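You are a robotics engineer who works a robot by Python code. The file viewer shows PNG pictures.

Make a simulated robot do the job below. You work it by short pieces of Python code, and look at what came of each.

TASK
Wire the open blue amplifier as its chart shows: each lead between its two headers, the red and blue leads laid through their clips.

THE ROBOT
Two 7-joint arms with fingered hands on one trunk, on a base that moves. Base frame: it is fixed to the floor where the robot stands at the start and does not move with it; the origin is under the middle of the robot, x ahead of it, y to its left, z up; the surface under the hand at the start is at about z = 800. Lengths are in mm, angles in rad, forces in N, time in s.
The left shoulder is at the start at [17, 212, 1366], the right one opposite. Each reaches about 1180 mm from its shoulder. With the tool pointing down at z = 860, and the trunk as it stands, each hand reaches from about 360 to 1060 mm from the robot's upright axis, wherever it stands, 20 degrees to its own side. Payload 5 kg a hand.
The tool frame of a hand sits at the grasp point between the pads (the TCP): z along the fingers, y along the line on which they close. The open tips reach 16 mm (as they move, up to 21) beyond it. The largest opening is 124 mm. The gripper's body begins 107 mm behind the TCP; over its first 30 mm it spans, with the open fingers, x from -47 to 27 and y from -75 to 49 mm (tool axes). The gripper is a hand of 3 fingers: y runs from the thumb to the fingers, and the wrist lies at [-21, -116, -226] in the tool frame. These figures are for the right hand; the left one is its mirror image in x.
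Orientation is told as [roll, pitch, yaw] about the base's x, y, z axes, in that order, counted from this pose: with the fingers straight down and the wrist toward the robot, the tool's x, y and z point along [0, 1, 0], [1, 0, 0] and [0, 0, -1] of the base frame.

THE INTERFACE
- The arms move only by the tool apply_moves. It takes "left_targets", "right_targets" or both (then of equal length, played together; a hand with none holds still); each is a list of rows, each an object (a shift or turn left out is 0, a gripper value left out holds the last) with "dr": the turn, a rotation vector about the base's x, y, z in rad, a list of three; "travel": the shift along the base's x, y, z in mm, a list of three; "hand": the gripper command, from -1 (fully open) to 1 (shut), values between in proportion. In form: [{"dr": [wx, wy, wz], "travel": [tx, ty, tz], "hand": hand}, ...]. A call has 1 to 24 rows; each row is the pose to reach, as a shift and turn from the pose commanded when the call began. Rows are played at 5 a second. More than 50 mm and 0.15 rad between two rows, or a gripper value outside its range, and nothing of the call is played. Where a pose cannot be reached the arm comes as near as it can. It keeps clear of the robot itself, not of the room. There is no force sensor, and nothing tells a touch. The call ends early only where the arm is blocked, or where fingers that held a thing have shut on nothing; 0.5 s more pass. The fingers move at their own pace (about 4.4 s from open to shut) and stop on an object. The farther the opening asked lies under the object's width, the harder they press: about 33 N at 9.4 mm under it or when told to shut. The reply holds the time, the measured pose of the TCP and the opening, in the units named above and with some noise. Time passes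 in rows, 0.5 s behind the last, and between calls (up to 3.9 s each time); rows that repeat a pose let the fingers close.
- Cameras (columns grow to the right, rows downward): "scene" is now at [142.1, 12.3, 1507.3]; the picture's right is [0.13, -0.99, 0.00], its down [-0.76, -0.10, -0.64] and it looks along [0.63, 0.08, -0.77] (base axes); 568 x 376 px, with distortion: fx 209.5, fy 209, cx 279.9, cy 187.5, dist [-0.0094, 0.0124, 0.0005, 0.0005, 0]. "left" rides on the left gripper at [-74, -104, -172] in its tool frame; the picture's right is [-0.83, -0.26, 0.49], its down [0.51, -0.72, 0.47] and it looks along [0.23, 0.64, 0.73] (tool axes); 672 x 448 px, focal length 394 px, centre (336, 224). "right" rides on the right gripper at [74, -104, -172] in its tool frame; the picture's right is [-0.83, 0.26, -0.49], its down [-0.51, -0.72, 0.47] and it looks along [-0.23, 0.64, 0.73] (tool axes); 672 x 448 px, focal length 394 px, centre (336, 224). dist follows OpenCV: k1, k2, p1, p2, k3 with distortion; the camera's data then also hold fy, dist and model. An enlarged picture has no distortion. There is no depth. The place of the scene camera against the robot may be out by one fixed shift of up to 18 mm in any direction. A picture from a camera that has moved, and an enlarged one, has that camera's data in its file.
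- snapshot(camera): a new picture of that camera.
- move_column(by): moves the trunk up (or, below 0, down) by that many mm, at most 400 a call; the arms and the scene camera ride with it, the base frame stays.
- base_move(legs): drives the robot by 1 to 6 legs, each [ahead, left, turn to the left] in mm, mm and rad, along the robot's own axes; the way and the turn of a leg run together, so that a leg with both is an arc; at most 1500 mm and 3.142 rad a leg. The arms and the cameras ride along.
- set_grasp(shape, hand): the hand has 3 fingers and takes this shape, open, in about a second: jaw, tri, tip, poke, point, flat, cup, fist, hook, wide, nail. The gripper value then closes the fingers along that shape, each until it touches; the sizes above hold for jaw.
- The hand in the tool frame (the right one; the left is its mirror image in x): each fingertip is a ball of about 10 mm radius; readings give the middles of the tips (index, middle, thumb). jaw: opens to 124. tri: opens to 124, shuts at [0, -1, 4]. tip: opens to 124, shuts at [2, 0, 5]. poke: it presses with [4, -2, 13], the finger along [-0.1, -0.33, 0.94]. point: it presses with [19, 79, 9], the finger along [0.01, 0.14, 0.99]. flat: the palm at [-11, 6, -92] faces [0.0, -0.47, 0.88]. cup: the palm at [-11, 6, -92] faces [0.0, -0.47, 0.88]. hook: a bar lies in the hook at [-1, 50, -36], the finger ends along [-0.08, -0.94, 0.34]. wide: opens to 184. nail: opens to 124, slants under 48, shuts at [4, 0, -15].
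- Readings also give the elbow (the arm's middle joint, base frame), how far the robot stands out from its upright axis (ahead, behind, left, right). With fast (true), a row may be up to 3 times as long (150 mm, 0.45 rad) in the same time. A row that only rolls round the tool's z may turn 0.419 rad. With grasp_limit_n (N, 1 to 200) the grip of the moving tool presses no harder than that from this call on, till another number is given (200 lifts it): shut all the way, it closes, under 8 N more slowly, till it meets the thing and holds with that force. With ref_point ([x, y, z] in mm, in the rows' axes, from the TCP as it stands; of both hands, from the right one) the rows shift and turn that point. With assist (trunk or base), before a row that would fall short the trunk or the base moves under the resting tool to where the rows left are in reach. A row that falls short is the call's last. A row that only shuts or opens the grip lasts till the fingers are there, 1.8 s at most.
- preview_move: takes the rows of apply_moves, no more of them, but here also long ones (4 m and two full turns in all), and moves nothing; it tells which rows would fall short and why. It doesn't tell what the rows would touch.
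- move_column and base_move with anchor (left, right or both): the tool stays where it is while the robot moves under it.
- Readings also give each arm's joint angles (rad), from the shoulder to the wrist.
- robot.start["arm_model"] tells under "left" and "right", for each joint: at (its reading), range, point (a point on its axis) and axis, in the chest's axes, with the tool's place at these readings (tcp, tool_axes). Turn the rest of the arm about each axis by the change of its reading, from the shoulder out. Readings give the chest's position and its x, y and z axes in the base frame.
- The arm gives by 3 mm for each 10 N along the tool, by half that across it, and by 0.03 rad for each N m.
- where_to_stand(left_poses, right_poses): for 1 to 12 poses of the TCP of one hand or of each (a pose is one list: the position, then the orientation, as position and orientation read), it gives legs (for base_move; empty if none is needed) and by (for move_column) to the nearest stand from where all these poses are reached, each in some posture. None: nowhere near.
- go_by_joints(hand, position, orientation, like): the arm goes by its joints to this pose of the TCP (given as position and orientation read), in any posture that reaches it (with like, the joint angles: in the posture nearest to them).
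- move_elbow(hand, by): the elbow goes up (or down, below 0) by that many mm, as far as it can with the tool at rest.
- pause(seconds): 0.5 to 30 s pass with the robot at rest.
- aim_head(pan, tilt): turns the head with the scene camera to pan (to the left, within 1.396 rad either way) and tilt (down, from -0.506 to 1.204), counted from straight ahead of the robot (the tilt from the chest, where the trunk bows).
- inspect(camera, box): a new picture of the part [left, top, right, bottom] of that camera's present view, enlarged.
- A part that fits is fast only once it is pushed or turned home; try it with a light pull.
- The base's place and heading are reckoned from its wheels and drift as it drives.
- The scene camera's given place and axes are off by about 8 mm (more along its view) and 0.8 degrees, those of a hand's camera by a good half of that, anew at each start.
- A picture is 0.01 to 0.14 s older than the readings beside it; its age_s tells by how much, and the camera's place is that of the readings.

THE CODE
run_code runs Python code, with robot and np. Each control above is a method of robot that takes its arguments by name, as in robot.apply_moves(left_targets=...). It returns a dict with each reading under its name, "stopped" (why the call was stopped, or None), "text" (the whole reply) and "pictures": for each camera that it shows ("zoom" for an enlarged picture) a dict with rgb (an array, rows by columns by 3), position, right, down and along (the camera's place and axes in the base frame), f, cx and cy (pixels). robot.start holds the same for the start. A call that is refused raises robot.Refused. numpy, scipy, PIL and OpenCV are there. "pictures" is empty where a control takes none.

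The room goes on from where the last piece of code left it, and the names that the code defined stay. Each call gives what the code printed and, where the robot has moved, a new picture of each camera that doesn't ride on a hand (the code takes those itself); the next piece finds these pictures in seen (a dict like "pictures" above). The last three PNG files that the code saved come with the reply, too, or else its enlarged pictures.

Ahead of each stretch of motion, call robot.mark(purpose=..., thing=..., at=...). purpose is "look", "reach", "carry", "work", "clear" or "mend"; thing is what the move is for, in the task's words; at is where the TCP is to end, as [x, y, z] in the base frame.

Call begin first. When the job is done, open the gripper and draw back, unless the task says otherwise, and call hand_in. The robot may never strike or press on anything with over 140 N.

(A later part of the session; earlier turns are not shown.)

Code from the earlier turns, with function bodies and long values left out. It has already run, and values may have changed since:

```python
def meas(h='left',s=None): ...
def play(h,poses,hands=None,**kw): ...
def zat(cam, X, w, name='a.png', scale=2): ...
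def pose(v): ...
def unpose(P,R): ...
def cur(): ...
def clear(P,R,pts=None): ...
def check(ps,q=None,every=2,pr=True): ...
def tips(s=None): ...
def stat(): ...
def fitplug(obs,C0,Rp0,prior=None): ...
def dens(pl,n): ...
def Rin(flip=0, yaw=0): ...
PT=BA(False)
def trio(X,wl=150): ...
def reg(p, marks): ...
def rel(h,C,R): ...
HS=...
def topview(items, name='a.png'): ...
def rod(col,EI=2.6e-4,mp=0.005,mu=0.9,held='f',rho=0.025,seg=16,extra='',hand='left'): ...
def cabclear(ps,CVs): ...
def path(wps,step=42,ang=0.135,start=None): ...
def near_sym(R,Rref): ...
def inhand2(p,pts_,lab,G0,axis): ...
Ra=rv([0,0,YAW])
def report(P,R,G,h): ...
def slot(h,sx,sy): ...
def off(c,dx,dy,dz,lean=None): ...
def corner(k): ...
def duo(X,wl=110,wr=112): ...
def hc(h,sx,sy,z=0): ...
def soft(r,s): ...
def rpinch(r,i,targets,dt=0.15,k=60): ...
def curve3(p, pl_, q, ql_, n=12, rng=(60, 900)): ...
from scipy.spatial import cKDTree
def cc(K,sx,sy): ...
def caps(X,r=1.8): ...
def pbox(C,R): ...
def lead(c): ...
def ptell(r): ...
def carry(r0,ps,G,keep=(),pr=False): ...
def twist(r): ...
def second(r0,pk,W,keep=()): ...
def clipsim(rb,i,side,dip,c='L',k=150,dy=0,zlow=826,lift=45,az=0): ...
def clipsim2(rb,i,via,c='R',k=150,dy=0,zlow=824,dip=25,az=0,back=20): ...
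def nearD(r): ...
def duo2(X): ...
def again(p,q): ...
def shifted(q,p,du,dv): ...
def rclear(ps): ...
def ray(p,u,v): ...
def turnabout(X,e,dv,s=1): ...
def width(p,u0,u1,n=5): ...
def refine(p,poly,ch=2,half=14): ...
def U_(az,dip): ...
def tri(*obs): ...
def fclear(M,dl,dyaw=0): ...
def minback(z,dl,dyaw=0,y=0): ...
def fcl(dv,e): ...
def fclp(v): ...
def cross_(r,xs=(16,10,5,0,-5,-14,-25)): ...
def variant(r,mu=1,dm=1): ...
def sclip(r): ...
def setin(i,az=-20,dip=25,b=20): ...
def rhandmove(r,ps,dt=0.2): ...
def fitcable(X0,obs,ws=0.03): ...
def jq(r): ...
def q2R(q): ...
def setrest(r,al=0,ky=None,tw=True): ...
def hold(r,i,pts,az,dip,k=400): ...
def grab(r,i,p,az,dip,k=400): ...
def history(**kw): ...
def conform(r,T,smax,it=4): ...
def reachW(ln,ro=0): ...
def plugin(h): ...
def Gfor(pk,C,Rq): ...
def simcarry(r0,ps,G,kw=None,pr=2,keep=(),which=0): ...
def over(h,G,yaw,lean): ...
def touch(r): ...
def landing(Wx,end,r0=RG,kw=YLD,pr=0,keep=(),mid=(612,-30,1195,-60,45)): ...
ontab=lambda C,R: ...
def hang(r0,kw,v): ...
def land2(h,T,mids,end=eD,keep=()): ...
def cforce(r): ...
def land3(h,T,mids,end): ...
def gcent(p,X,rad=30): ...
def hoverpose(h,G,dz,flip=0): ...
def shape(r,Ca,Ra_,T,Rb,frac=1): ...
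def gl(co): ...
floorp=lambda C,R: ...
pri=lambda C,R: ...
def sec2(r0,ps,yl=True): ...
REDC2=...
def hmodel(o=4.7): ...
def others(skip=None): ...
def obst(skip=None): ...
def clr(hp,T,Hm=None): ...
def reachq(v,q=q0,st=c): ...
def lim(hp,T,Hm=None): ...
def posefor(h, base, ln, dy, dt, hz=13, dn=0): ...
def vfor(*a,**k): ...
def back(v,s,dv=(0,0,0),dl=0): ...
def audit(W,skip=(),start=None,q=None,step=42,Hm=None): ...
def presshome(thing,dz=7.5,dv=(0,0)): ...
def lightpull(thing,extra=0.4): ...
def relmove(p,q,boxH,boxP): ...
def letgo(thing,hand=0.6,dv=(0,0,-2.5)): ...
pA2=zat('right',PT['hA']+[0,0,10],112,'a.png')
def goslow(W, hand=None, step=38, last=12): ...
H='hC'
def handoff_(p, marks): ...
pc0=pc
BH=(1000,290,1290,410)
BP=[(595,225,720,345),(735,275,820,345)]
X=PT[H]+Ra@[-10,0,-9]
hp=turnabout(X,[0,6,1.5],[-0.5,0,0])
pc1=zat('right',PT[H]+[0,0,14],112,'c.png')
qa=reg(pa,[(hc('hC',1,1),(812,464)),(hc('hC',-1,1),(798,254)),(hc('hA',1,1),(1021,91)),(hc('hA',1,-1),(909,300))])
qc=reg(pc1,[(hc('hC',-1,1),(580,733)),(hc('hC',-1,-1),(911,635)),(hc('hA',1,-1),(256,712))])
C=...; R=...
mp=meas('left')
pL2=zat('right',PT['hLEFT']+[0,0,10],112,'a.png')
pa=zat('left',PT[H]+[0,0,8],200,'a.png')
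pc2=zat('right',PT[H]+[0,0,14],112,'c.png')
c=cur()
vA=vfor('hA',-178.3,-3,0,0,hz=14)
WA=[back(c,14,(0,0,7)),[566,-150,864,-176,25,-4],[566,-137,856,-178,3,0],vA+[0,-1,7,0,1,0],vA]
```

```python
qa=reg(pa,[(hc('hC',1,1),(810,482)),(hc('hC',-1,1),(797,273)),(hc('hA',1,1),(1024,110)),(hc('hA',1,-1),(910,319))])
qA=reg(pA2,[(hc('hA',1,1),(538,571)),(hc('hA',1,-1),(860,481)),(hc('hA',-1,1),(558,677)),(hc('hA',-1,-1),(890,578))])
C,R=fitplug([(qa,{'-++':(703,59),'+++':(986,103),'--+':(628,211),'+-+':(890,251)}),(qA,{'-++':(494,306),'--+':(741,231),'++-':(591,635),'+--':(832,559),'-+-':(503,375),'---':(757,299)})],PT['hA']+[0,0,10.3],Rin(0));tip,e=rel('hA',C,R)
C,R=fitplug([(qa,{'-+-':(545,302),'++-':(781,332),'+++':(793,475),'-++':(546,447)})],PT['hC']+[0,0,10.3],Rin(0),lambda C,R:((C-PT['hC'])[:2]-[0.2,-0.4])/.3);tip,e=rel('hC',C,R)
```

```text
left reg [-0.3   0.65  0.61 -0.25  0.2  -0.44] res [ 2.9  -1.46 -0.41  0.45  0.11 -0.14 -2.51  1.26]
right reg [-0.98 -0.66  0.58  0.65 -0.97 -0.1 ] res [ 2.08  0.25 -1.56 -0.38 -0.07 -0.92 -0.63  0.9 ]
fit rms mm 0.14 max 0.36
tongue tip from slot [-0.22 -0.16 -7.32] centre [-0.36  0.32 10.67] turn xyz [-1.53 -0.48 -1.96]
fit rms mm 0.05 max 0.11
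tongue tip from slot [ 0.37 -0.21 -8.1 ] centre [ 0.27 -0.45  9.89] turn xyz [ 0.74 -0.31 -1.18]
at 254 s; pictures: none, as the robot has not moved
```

```python
vA=vfor('hA',-178.3,-4,0,3,hz=13.5);vA[3]-=360*(vA[3]>0);vA[0]-=0.5
WA=[back(c,14,(0,0,7)),[566,-150,864,-176,25,-5],[565,-139,857,-178,1,-2],vA+[0,-2,7,0,0,0],vA]
qA_=audit(WA,Hm=hmodel(1.5),step=30)
```

```text
red 7.0 at 25 / 27 [10, 11, 13, 16, 16, 17, 17, 17, 17, 17, 16, 16, 15, 14, 14, 13, 12, 12, 12, 11, 11, 10, 10, 9, 8, 7, 8]
blue 7.5 at 2 / 27 [10, 8, 8, 10, 12, 14, 16, 17, 18, 19, 20, 22, 23, 23, 24, 25, 26, 26, 27, 25, 24, 23, 22, 21, 19, 18, 18]
green 13.6 at 26 / 27 [14, 16, 18, 22, 23, 24, 25, 25, 25, 25, 25, 25, 26, 26, 26, 25, 25, 24, 24, 23, 22, 21, 20, 18, 16, 14, 14]
parts -0.9 at 1 / 27 [-1, -1, 2, 7, 10, 12, 13, 14, 14, 13, 13, 12, 12, 11, 11, 10, 10, 9, 8, 8, 7, 6, 5, 5, 4, 3, 3]
boxes 9.0 at 0 / 27 [9, 12, 15, 24, 34, 35, 35, 34, 34, 34, 34, 33, 33, 33, 32, 32, 31, 31, 30, 30, 29, 28, 28, 27, 26, 23, 20]
right hand 84 rows 8
2 [ 567 -152  864 -175   29   -7] [ 1.22  0.16 -1.51  1.41  1.95 -1.31 -2.17] [ 535  352 1126] err 0.0 [(34, 'wallF', 0), (41, 'floor', 5)]
5 [ 565 -143  860 -177    8   -2] [ 1.34  0.03 -1.64  1.33  1.89 -1.45 -1.91] [ 561  287 1173] err 0.0 [(30, 'wallF', 0), (39, 'floor', 5)]
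7 [ 565 -133  843 -179   -4   -3] [ 1.36 -0.08 -1.71  1.19  1.9  -1.57 -1.84] [ 559  239 1181] err 0.0 [(20, 'wallF', 0), (21, 'floor', 5)]
at 254 s; pictures: none, as the robot has not moved
```

```python
robot.mark(purpose='reach',thing='red plug in header A, not yet fully home',at=[float(v) for v in pose(vA)[0]])
goslow(WA,step=30)
H='hA'
pa,pb,pc=trio(PT[H]+[0,0,14],260)
print((tips()-PT[H]-[0,0,10])@Ra)
```

```text
t 256.2 None cmd [ 565.26 -132.69  843.05 -178.51   -3.99   -3.01] meas [ 565.63 -132.09  843.69 -178.58   -4.06   -3.04] w 22.4 tips [[-2.0, 20.8, 5.3], [13.1, -3.5, -57.2], [-0.6, -20.4, 2.9]] q [1.325, -0.075, -1.662, 1.187, 1.855, -1.611, -1.831] elb [552.4, 241.7, 1167.7]
[[-20.92   1.69   4.51]
 [  6.57 -17.85  64.41]
 [ 20.34   0.06   4.62]]
at 256 s; pictures: scene, a.png, b.png, c.png
```

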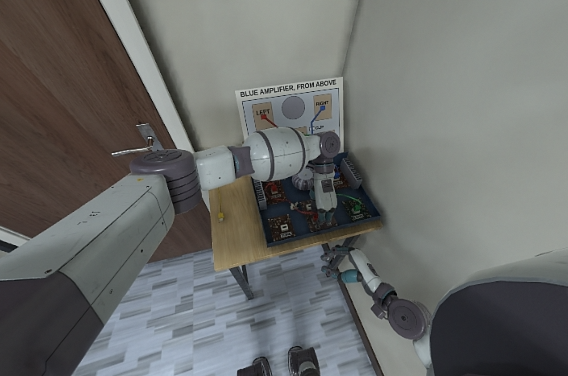

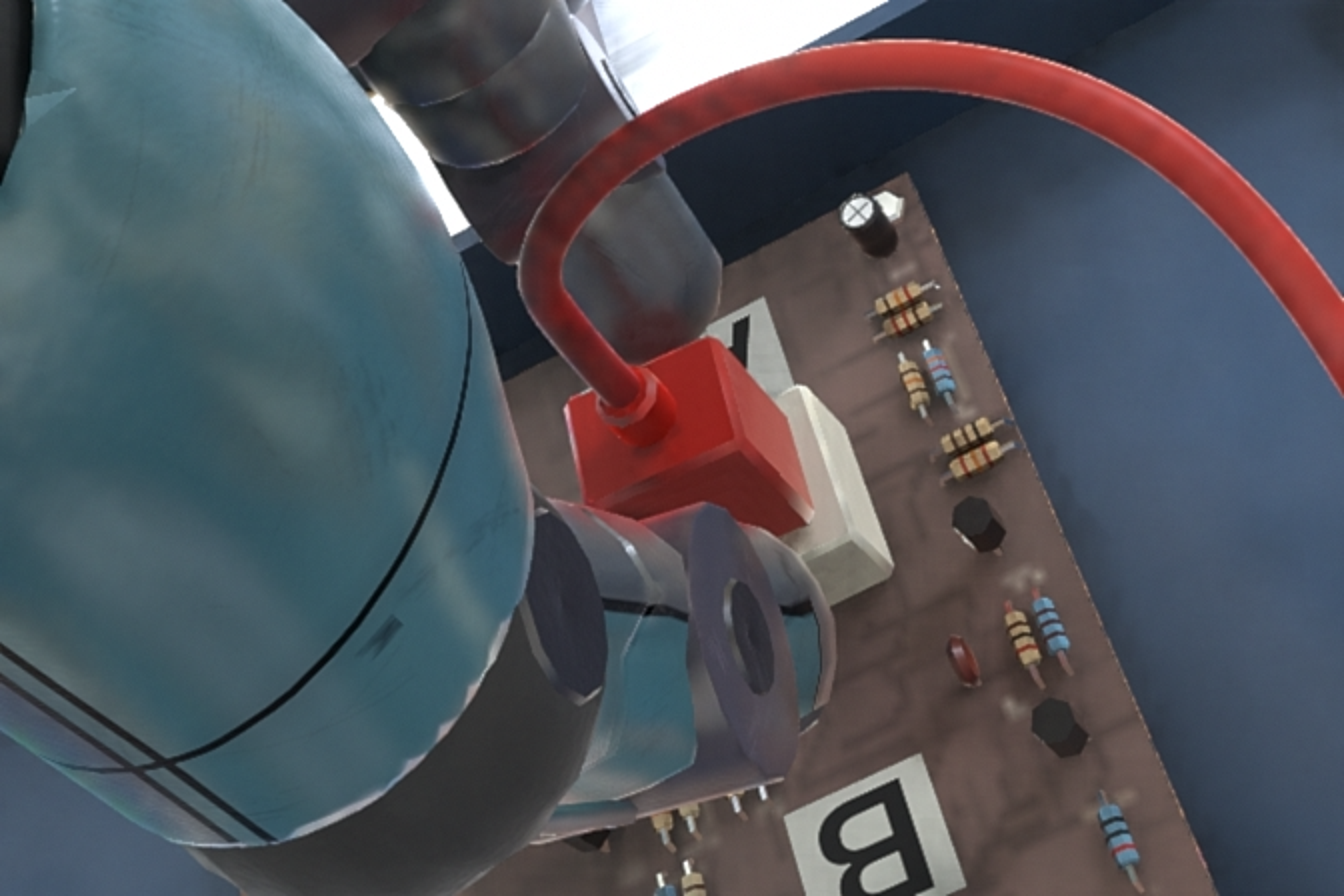

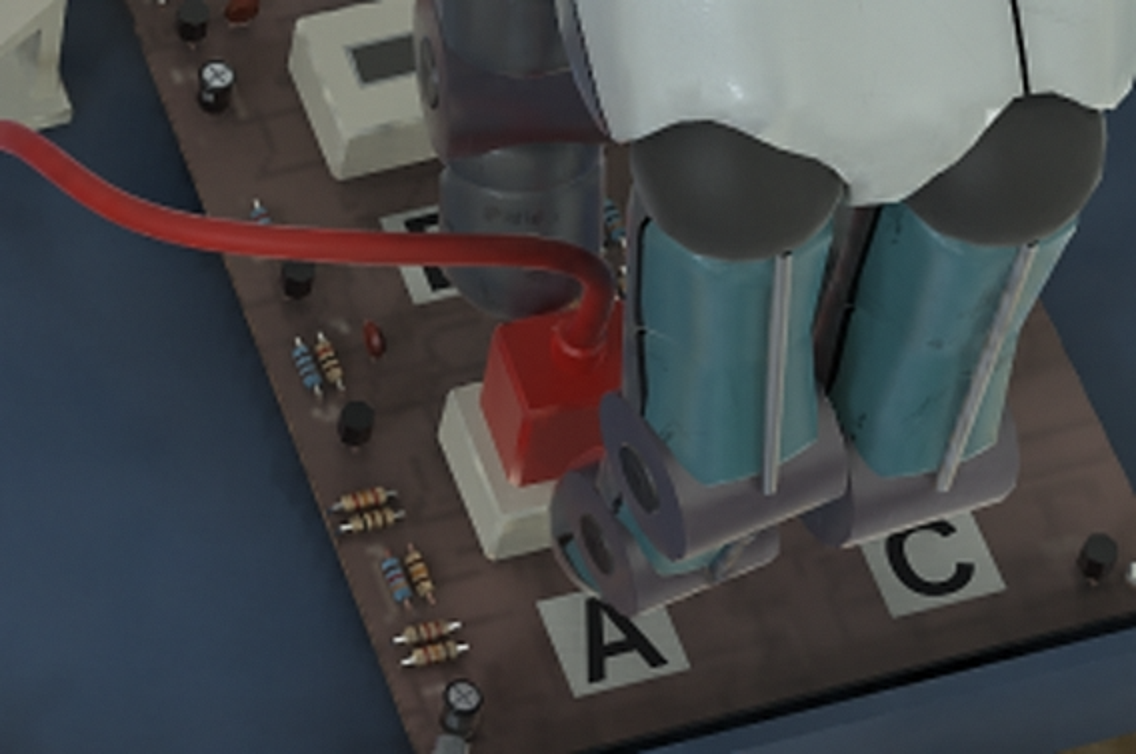

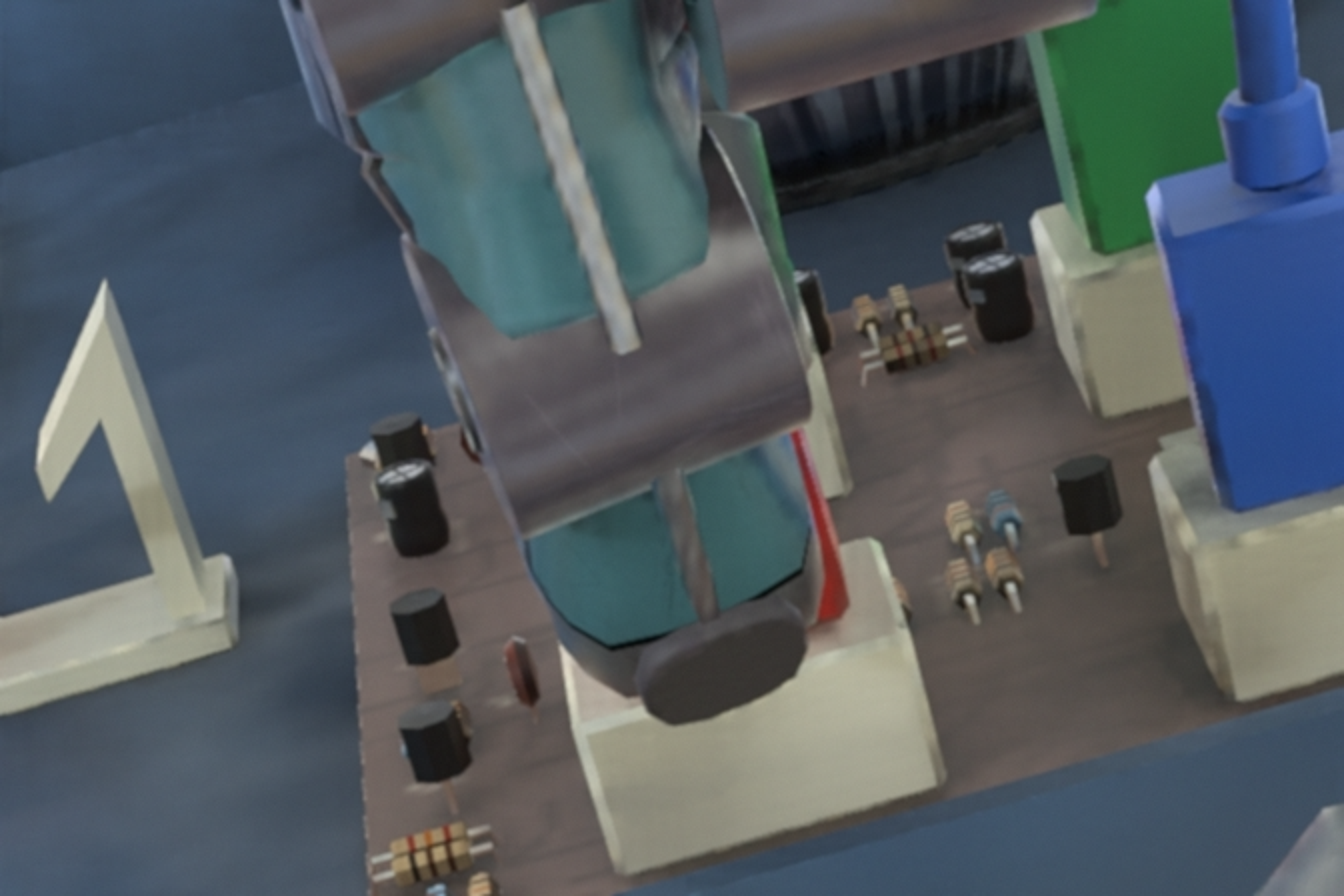

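```python
pb0=pb
presshome('red plug in header A',9.5,(0.2,0.3))
pa=zat('left',PT[H]+[0,0,8],160,'a.png');pb1=zat('scene',PT[H]+[0,0,14],40,'b.png');pL3=zat('right',PT['hLEFT']+[0,0,10],112,'c.png')
relmove(pL2,pL3,(1215,470,1310,720),[(1080,660,1200,760),(860,230,1000,400)])
```

```text
t 258.2 None cmd [ 565.46 -132.39  833.55 -178.51   -3.99   -3.01] meas [ 565.23 -133.79  842.89 -178.52   -4.06   -3.04] w 9.2 tips [[-2.5, 12.8, 4.2], [13.5, -3.2, -70.2], [-0.5, -14.1, 3.4]] q [1.319, -0.079, -1.66, 1.176, 1.852, -1.613, -1.836] elb [551.7, 238.3, 1166.0]
header moved [-8 -9] plug against it [array([ 1, -2]), array([17, -8])]
at 258 s; pictures: scene, a.png, b.png, c.png
```

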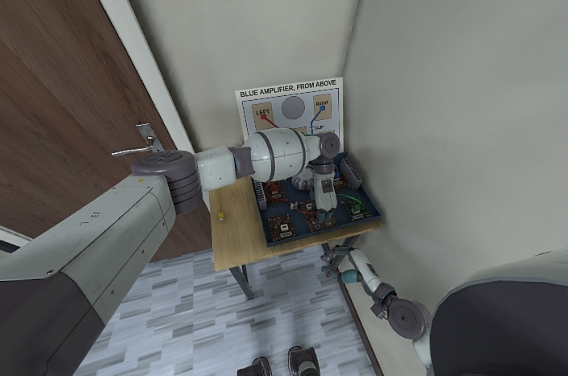

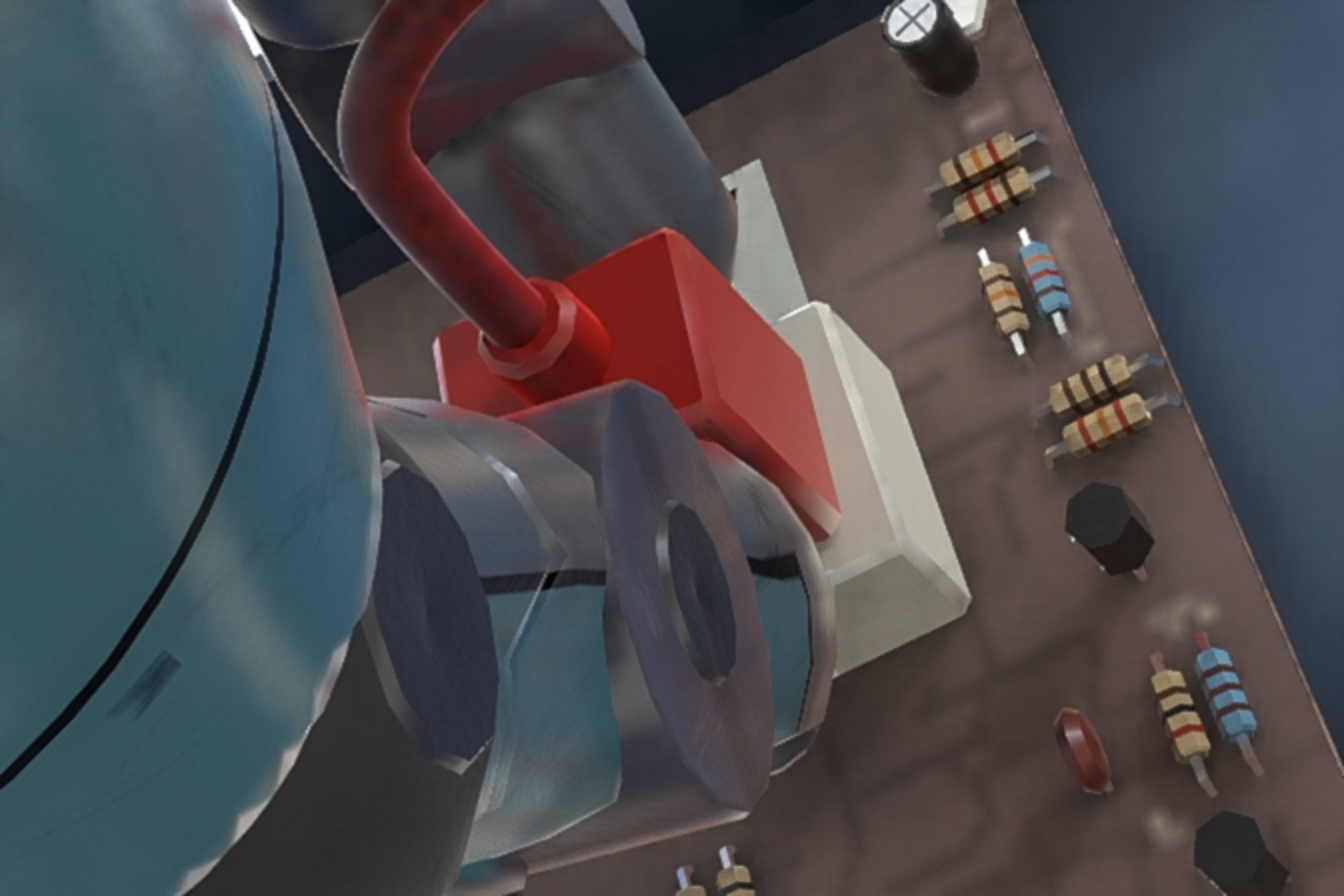

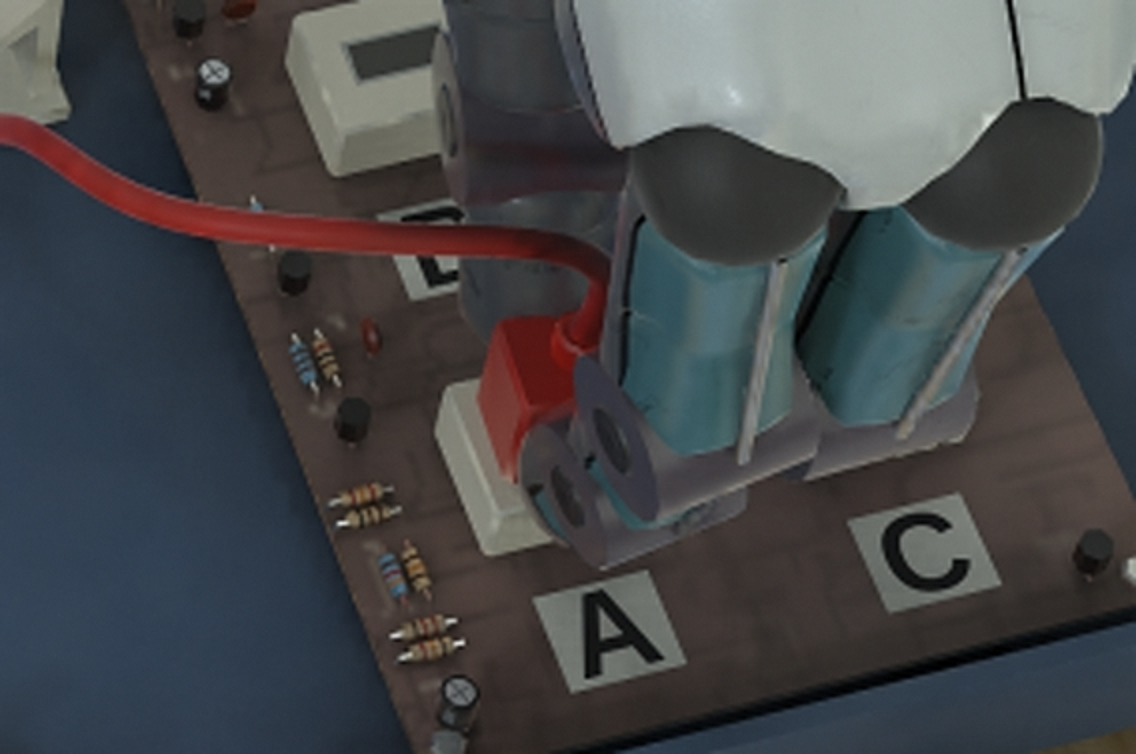

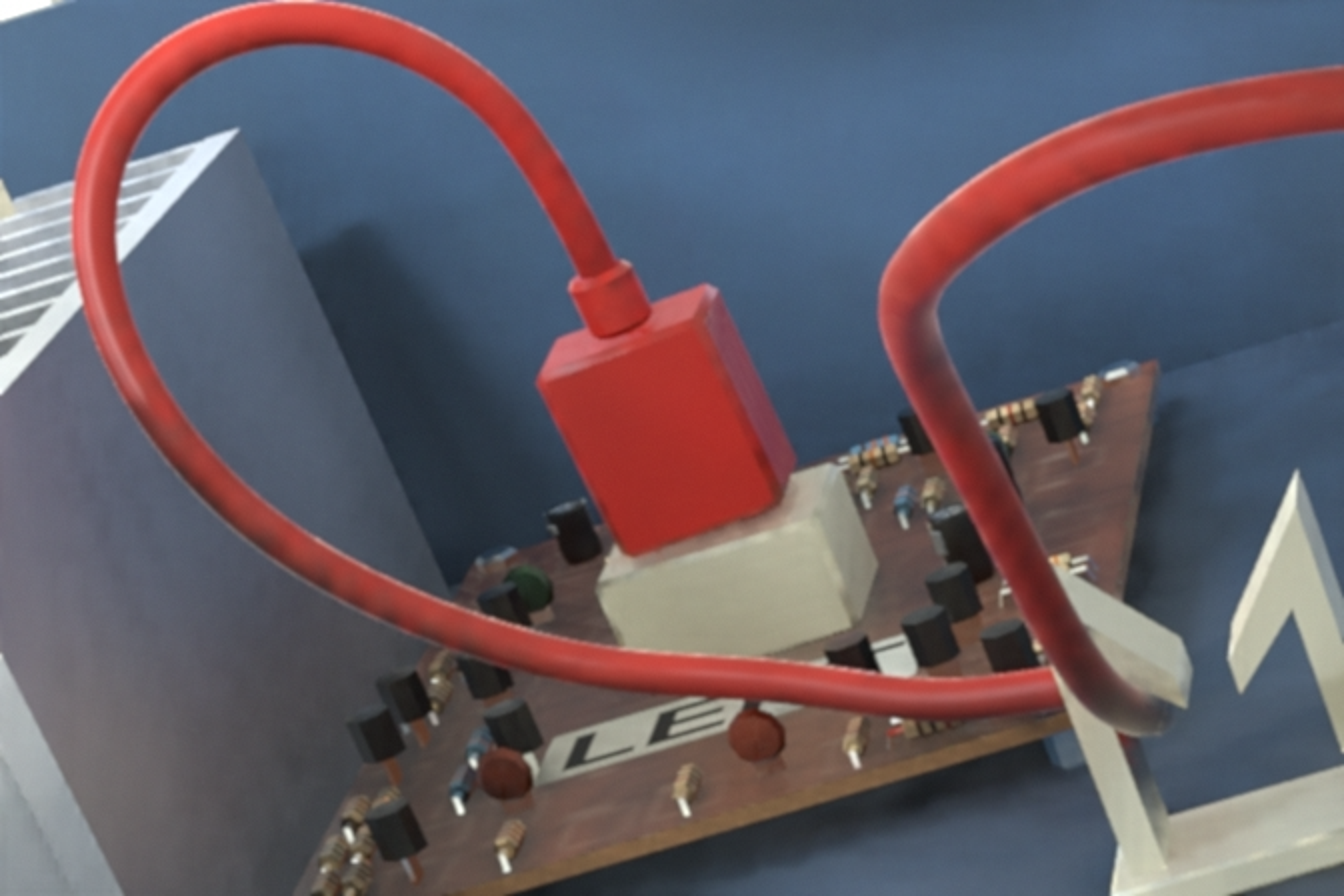

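```python
qa=reg(pa,[(hc('hA',1,1),(906,548)),(hc('hA',-1,1),(820,298))])
qb=reg(pb1,[(hc('hA',1,1),(442,384)),(hc('hA',-1,1),(491,508)),(slot('hB',-1,1),(358,81)),(slot('hB',1,1),(344,44))])
C,R=fitplug([(qa,{'-++':(712,406),'+++':(843,526),'-+-':(668,225),'---':(430,336),'++-':(802,357)}),(qb,{'-++':(496,321),'+++':(476,396),'++-':(510,485)})],PT['hA']+[0,0,10.3],Rin(0));tip,e=rel('hA',C,R)
if tip[2]<-7.6 and np.abs(e[:2]).max()<2.2:
    lightpull('red plug in header A',-0.3)
    pa=zat('left',PT[H]+[0,0,8],160,'a.png')
    letgo('red plug in header A',0.66)
    pc2=zat('right',PT[H]+[0,0,14],112,'b.png');relmove(pc,pc2,(560,740,950,860),[(820,560,860,630)])
    pL3=zat('right',PT['hLEFT']+[0,0,10],112,'c.png')
    relmove(pL2,pL3,(1215,470,1310,720),[(1080,660,1200,760),(860,230,1000,400)])
```

```text
left reg [ 0.01  0.39  0.61 -0.5   0.1   0.04] res [-0.64 -1.59  0.68  1.77]
scene reg [ 0.43 -0.02 -0.38 -0.12  0.19 -1.67] res [ 1.28 -0.54  2.5   0.94 -1.36  0.37 -2.42 -0.82]
fit rms mm 0.13 max 0.35
tongue tip from slot [-0.35  0.   -8.54] centre [-0.42 -0.18  9.46] turn xyz [ 0.58 -0.2  -2.68]
t 259.5 None cmd [ 565.34 -133.09  842.59 -178.51   -3.99   -3.01] meas [ 565.03 -134.08  843.29 -178.53   -4.18   -3.04] w 8.9 tips [[-2.5, 12.8, 4.2], [13.3, -3.3, -70.9], [-0.5, -14.1, 3.4]] q [1.321, -0.075, -1.656, 1.185, 1.85, -1.614, -1.829] elb [551.7, 238.7, 1166.2]
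t 262.0 None cmd [ 565.34 -133.09  840.09 -178.51   -3.99   -3.01] meas [ 564.73 -133.49  841.49 -178.52   -4.06   -3.04] w 21.9 tips [[-2.2, 20.5, 4.7], [13.0, -3.9, -57.1], [-0.2, -22.3, 4.7]] q [1.318, -0.079, -1.656, 1.18, 1.847, -1.614, -1.833] elb [551.5, 238.9, 1166.8]
header moved [-7 -2] plug against it [array([ 0, 31])]
header moved [-10   0] plug against it [array([ 0, -1]), array([ 25, -11])]
at 262 s; pictures: scene, a.png, b.png, c.png
```

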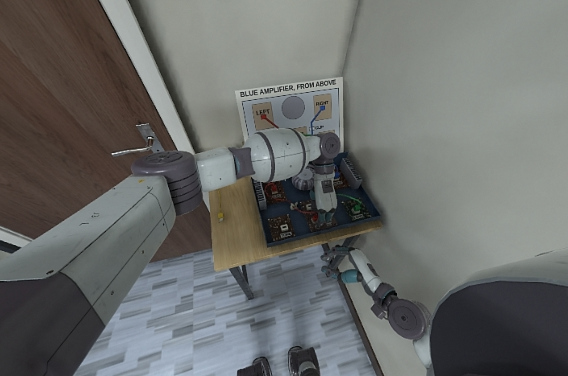

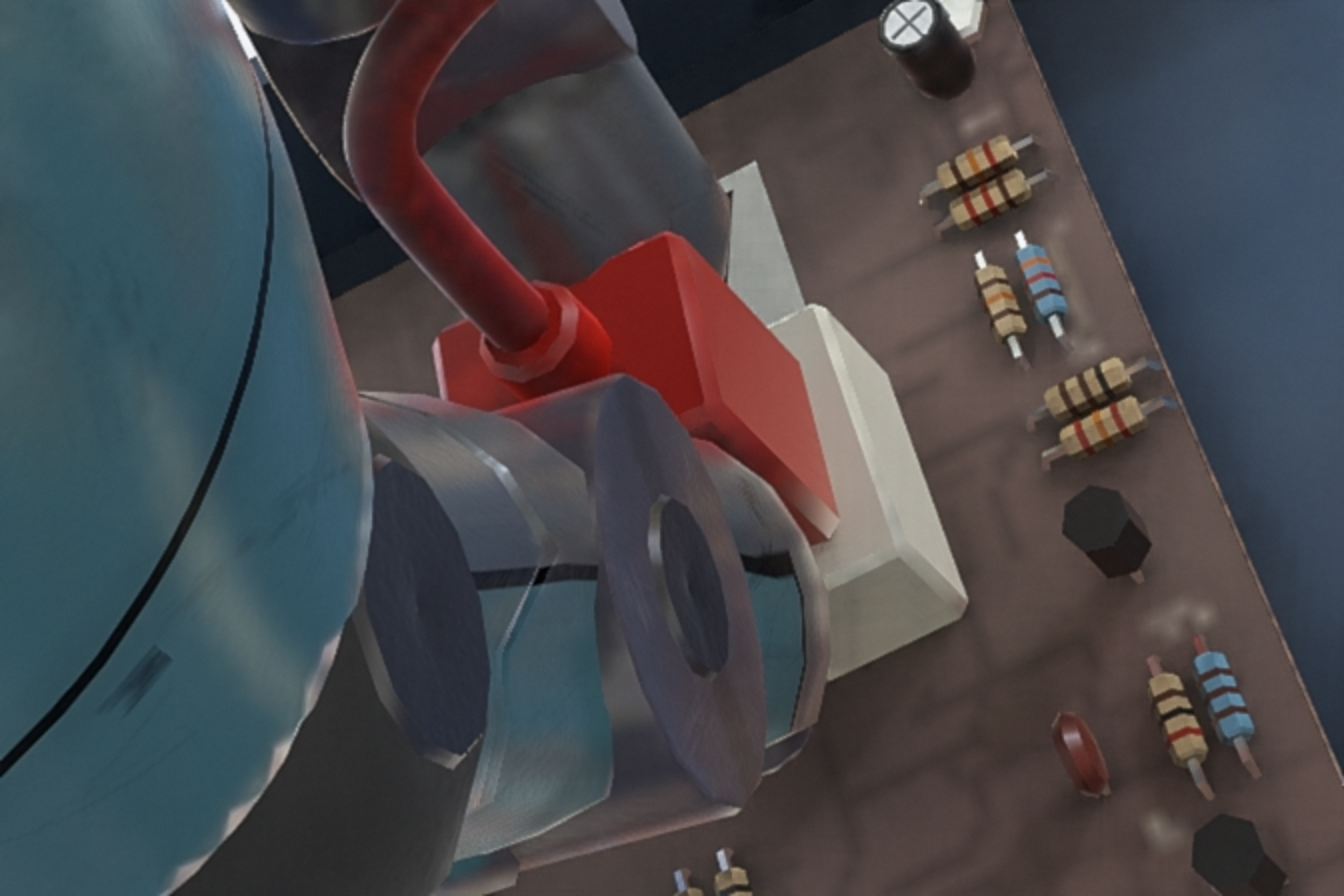

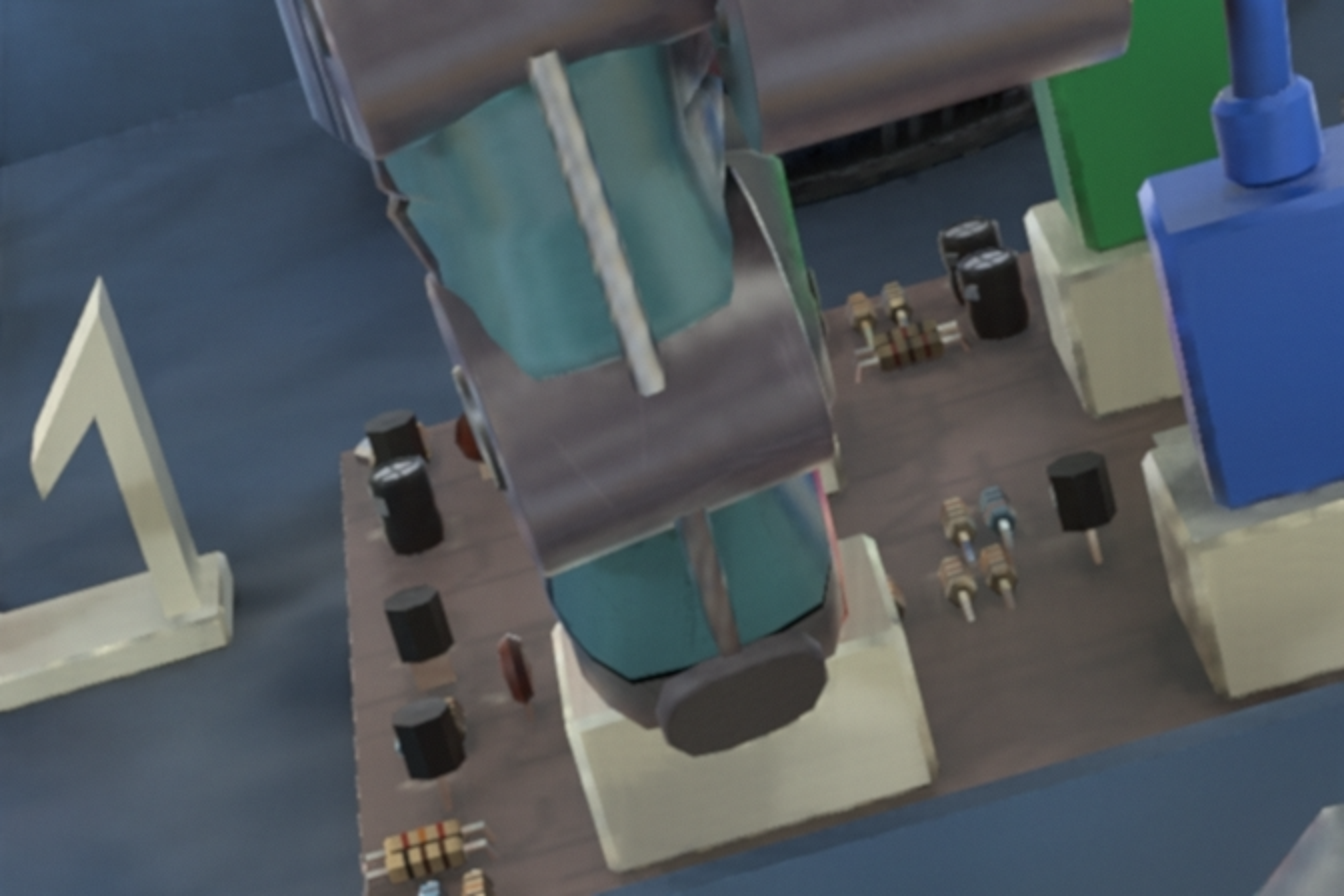

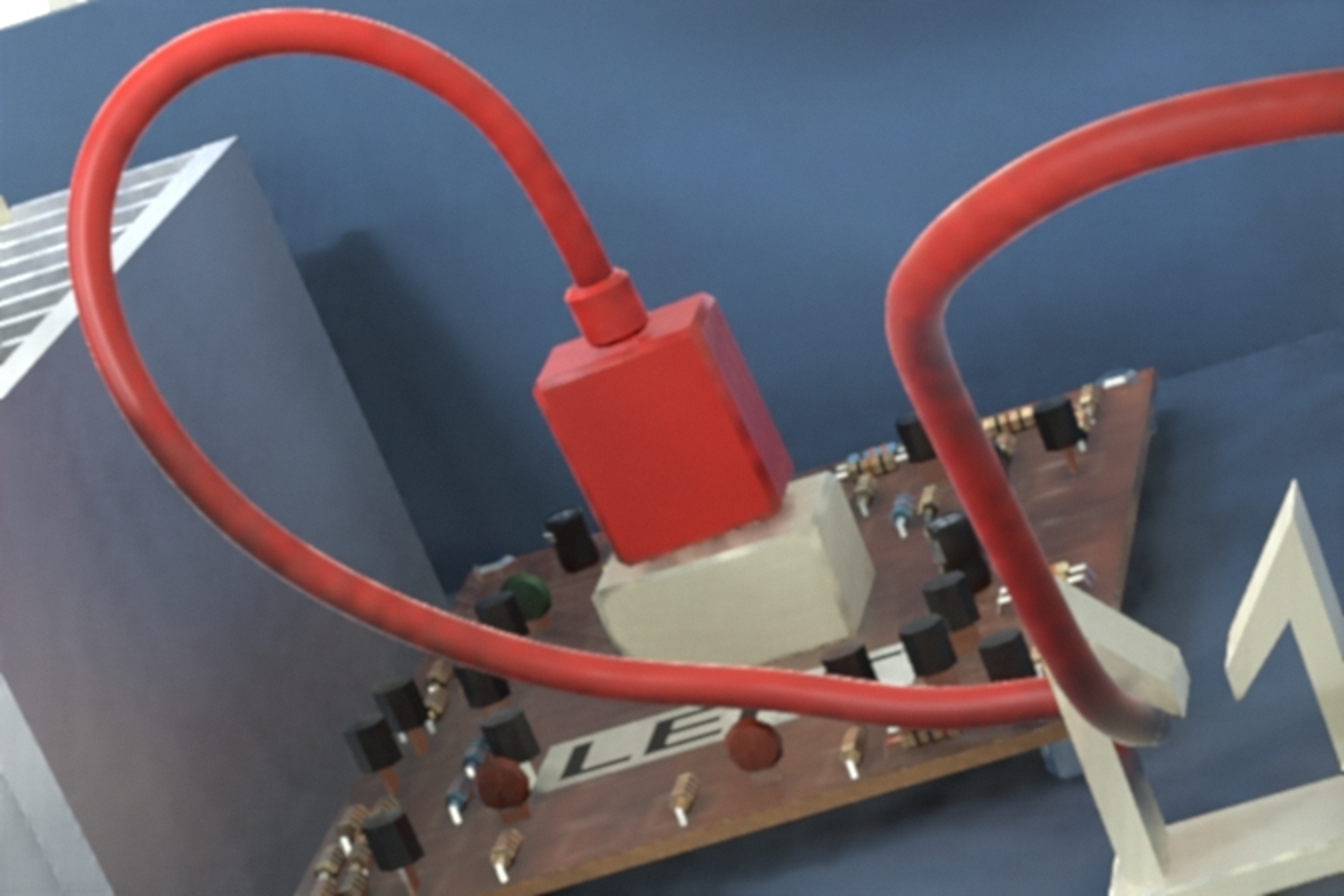

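```python
c=cur()
vL=vfor('hLEFT',-178.3,-8,0,2,hz=13.5);vL[3]-=360*(vL[3]>0);print(vL)
WL=[c+[0,-2,25,0,0,0],[570,-132,895,-178,-2,-2],[610,-105,922,-178,-2,-2],[700,-52,905,-178,-6,-2],[731,-30,870,-178.5,-8,-2],vL+[0,-3,8,0,0,0],vL]
qL_=audit(WL,Hm=hmodel(1.5),step=38)
```

```text
[ 732.5   -14.2   843.05 -178.58   -8.     -2.02]
red 7.1 at 0 / 44 [7, 9, 9, 10, 12, 15, 20, 26, 32, 38, 44, 47, 52, 57, 54, 43, 34, 26, 21, 16, 11, 8]
blue 18.0 at 0 / 44 [18, 23, 31, 39, 45, 52, 61, 70, 79, 88, 98, 105, 113, 121, 130, 139, 148, 155, 162, 164, 168, 173]
green 13.6 at 0 / 44 [14, 18, 21, 25, 28, 34, 42, 49, 55, 61, 66, 72, 79, 86, 95, 104, 113, 120, 127, 132, 138, 142]
parts 3.3 at 0 / 44 [3, 8, 18, 31, 42, 51, 58, 64, 67, 66, 64, 64, 61, 59, 57, 56, 47, 38, 28, 18, 8, 4]
boxes 16.0 at 43 / 44 [22, 30, 41, 54, 67, 79, 90, 94, 85, 75, 67, 60, 54, 51, 51, 53, 55, 54, 42, 32, 25, 19]
right hand 87 rows 8
2 [ 611 -105  922 -178   -2   -2] [ 1.41  0.01 -1.58  1.26  1.9  -1.67 -1.82] [ 575  278 1208] err 0.0 [(87, 'trafo', 5), (100, 'floor', 5)]
5 [ 707  -48  901 -178   -6   -2] [ 1.44 -0.04 -1.62  0.96  1.88 -1.8  -2.04] [ 577  258 1220] err 0.0 [(55, 'trafo', 5), (67, 'chart', 18)]
7 [ 733  -14  843 -179   -8   -2] [ 1.4  -0.07 -1.67  0.78  1.83 -1.8  -2.19] [ 567  242 1199] err 0.0 [(16, 'chart', 18), (21, 'floor', 5)]
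at 262 s; pictures: none, as the robot has not moved
```

```python
vL=vfor('hLEFT',-178.3,-8,0,0,hz=13.5);vL[3]-=360*(vL[3]>0)
WL=[c+[0,-2,25,0,0,0],[570,-132,895,-178,-2,-2],[610,-105,922,-178,-2,0],[700,-52,905,-178,-6,0],[731,-30,870,-178.3,-8,0],vL+[0,-3,8,0,0,0],vL]
audit(WL,Hm=hmodel(1.5),step=38)
robot.mark(purpose='reach',thing='red plug in the LEFT header, not yet fully home',at=[float(v) for v in pose(vL)[0]])
goslow(WL,step=34)
H='hLEFT'
pa,pb,pc=trio(PT[H]+[0,0,10],260)
print((tips()-PT[H]-[0,0,10])@Ra)
```

```text
red 7.1 at 0 / 44 [7, 9, 9, 10, 12, 15, 20, 26, 32, 38, 43, 47, 51, 57, 54, 43, 34, 26, 21, 16, 11, 8]
blue 18.0 at 0 / 44 [18, 23, 31, 39, 45, 52, 61, 70, 79, 88, 97, 104, 112, 120, 129, 138, 147, 154, 160, 164, 168, 173]
green 13.6 at 0 / 44 [14, 18, 21, 25, 28, 34, 42, 49, 55, 60, 65, 71, 78, 86, 94, 103, 112, 119, 126, 131, 136, 140]
parts 3.3 at 0 / 44 [3, 8, 18, 31, 42, 50, 57, 64, 68, 66, 65, 64, 61, 58, 56, 57, 48, 39, 28, 18, 8, 4]
boxes 22.0 at 0 / 44 [22, 30, 41, 54, 67, 79, 90, 94, 85, 76, 67, 60, 55, 52, 51, 53, 56, 56, 47, 38, 34, 28]
right hand 87 rows 8
2 [ 611 -105  922 -178   -2    0] [ 1.42  0.01 -1.59  1.29  1.88 -1.65 -1.81] [ 576  281 1211] err 0.0 [(87, 'trafo', 5), (101, 'floor', 5)]
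5 [ 707  -48  901 -178   -6    0] [ 1.45 -0.02 -1.62  1.    1.86 -1.77 -2.02] [ 578  265 1223] err 0.0 [(56, 'trafo', 5), (72, 'wallB', 6)]
7 [ 733  -14  843 -178   -8    0] [ 1.4  -0.05 -1.67  0.83  1.81 -1.77 -2.16] [ 569  251 1201] err 0.0 [(22, 'floor', 5), (25, 'chart', 18)]
t 264.5 None cmd [ 732.5   -14.2   843.05 -178.3    -8.      0.  ] meas [ 731.75  -15.48  845.69 -178.26   -8.08   -0.06] w 21.9 tips [[-2.2, 20.5, 4.7], [13.0, -3.9, -57.1], [-0.2, -22.3, 4.7]] q [1.4, -0.052, -1.66, 0.831, 1.806, -1.773, -2.155] elb [570.2, 249.5, 1200.5]
[[-21.29  -0.05   6.12]
 [  3.18 -23.77  65.15]
 [ 21.51  -2.     5.8 ]]
at 264 s; pictures: scene, a.png, b.png, c.png
```

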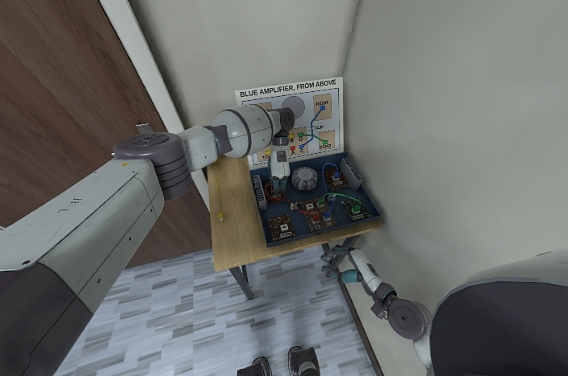

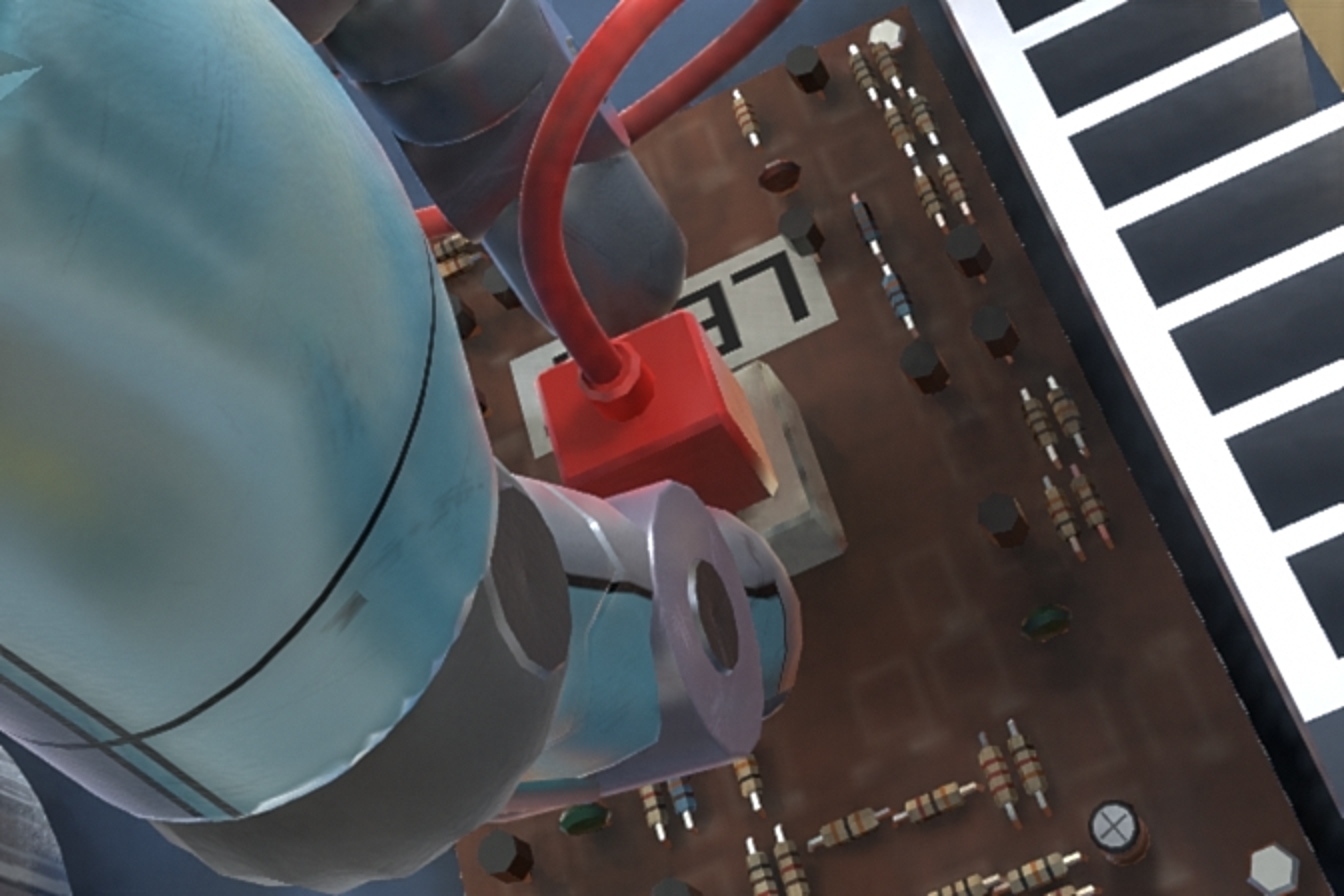

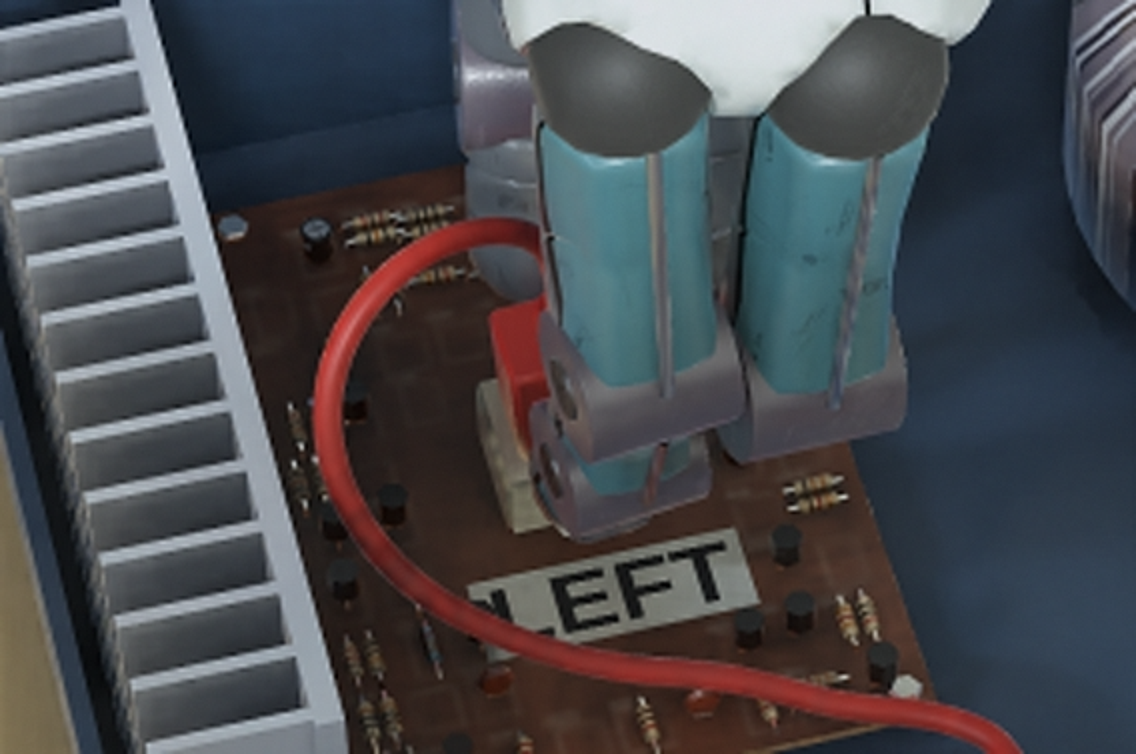

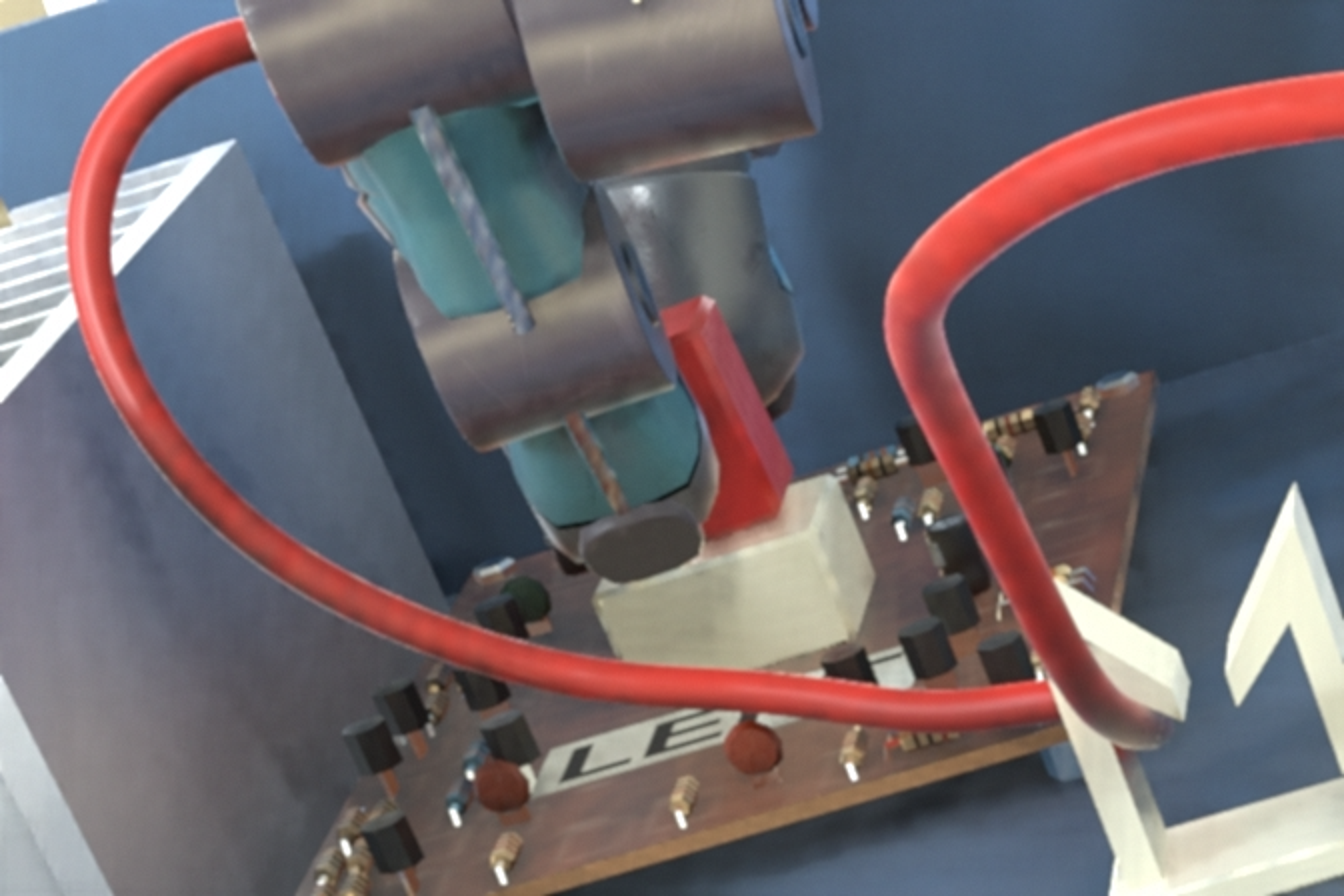

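```python
pc0=pc
presshome('red plug in the LEFT header',8.5,(0.3,0.2))
pa=zat('left',PT[H]+[0,0,8],160,'a.png');pb1=zat('scene',PT[H]+[0,0,10],40,'b.png');pc1=zat('right',PT[H]+[0,0,10],112,'c.png')
relmove(pc0,pc1,(740,520,890,660),[(1080,660,1200,760),(685,285,740,340),(760,450,805,530)])
```

```text
t 266.4 None cmd [ 732.8   -14.    834.55 -178.3    -8.      0.  ] meas [ 732.75  -14.87  842.59 -178.26   -8.19   -0.06] w 9.3 tips [[-3.1, 13.9, 4.9], [11.7, -5.1, -68.5], [2.1, -13.7, 2.8]] q [1.395, -0.061, -1.66, 0.812, 1.801, -1.773, -2.166] elb [567.9, 248.2, 1202.2]
header moved [ 2 -7] plug against it [array([-1, -3]), array([15,  9]), array([11, -4])]
at 266 s; pictures: scene, a.png, b.png, c.png
```

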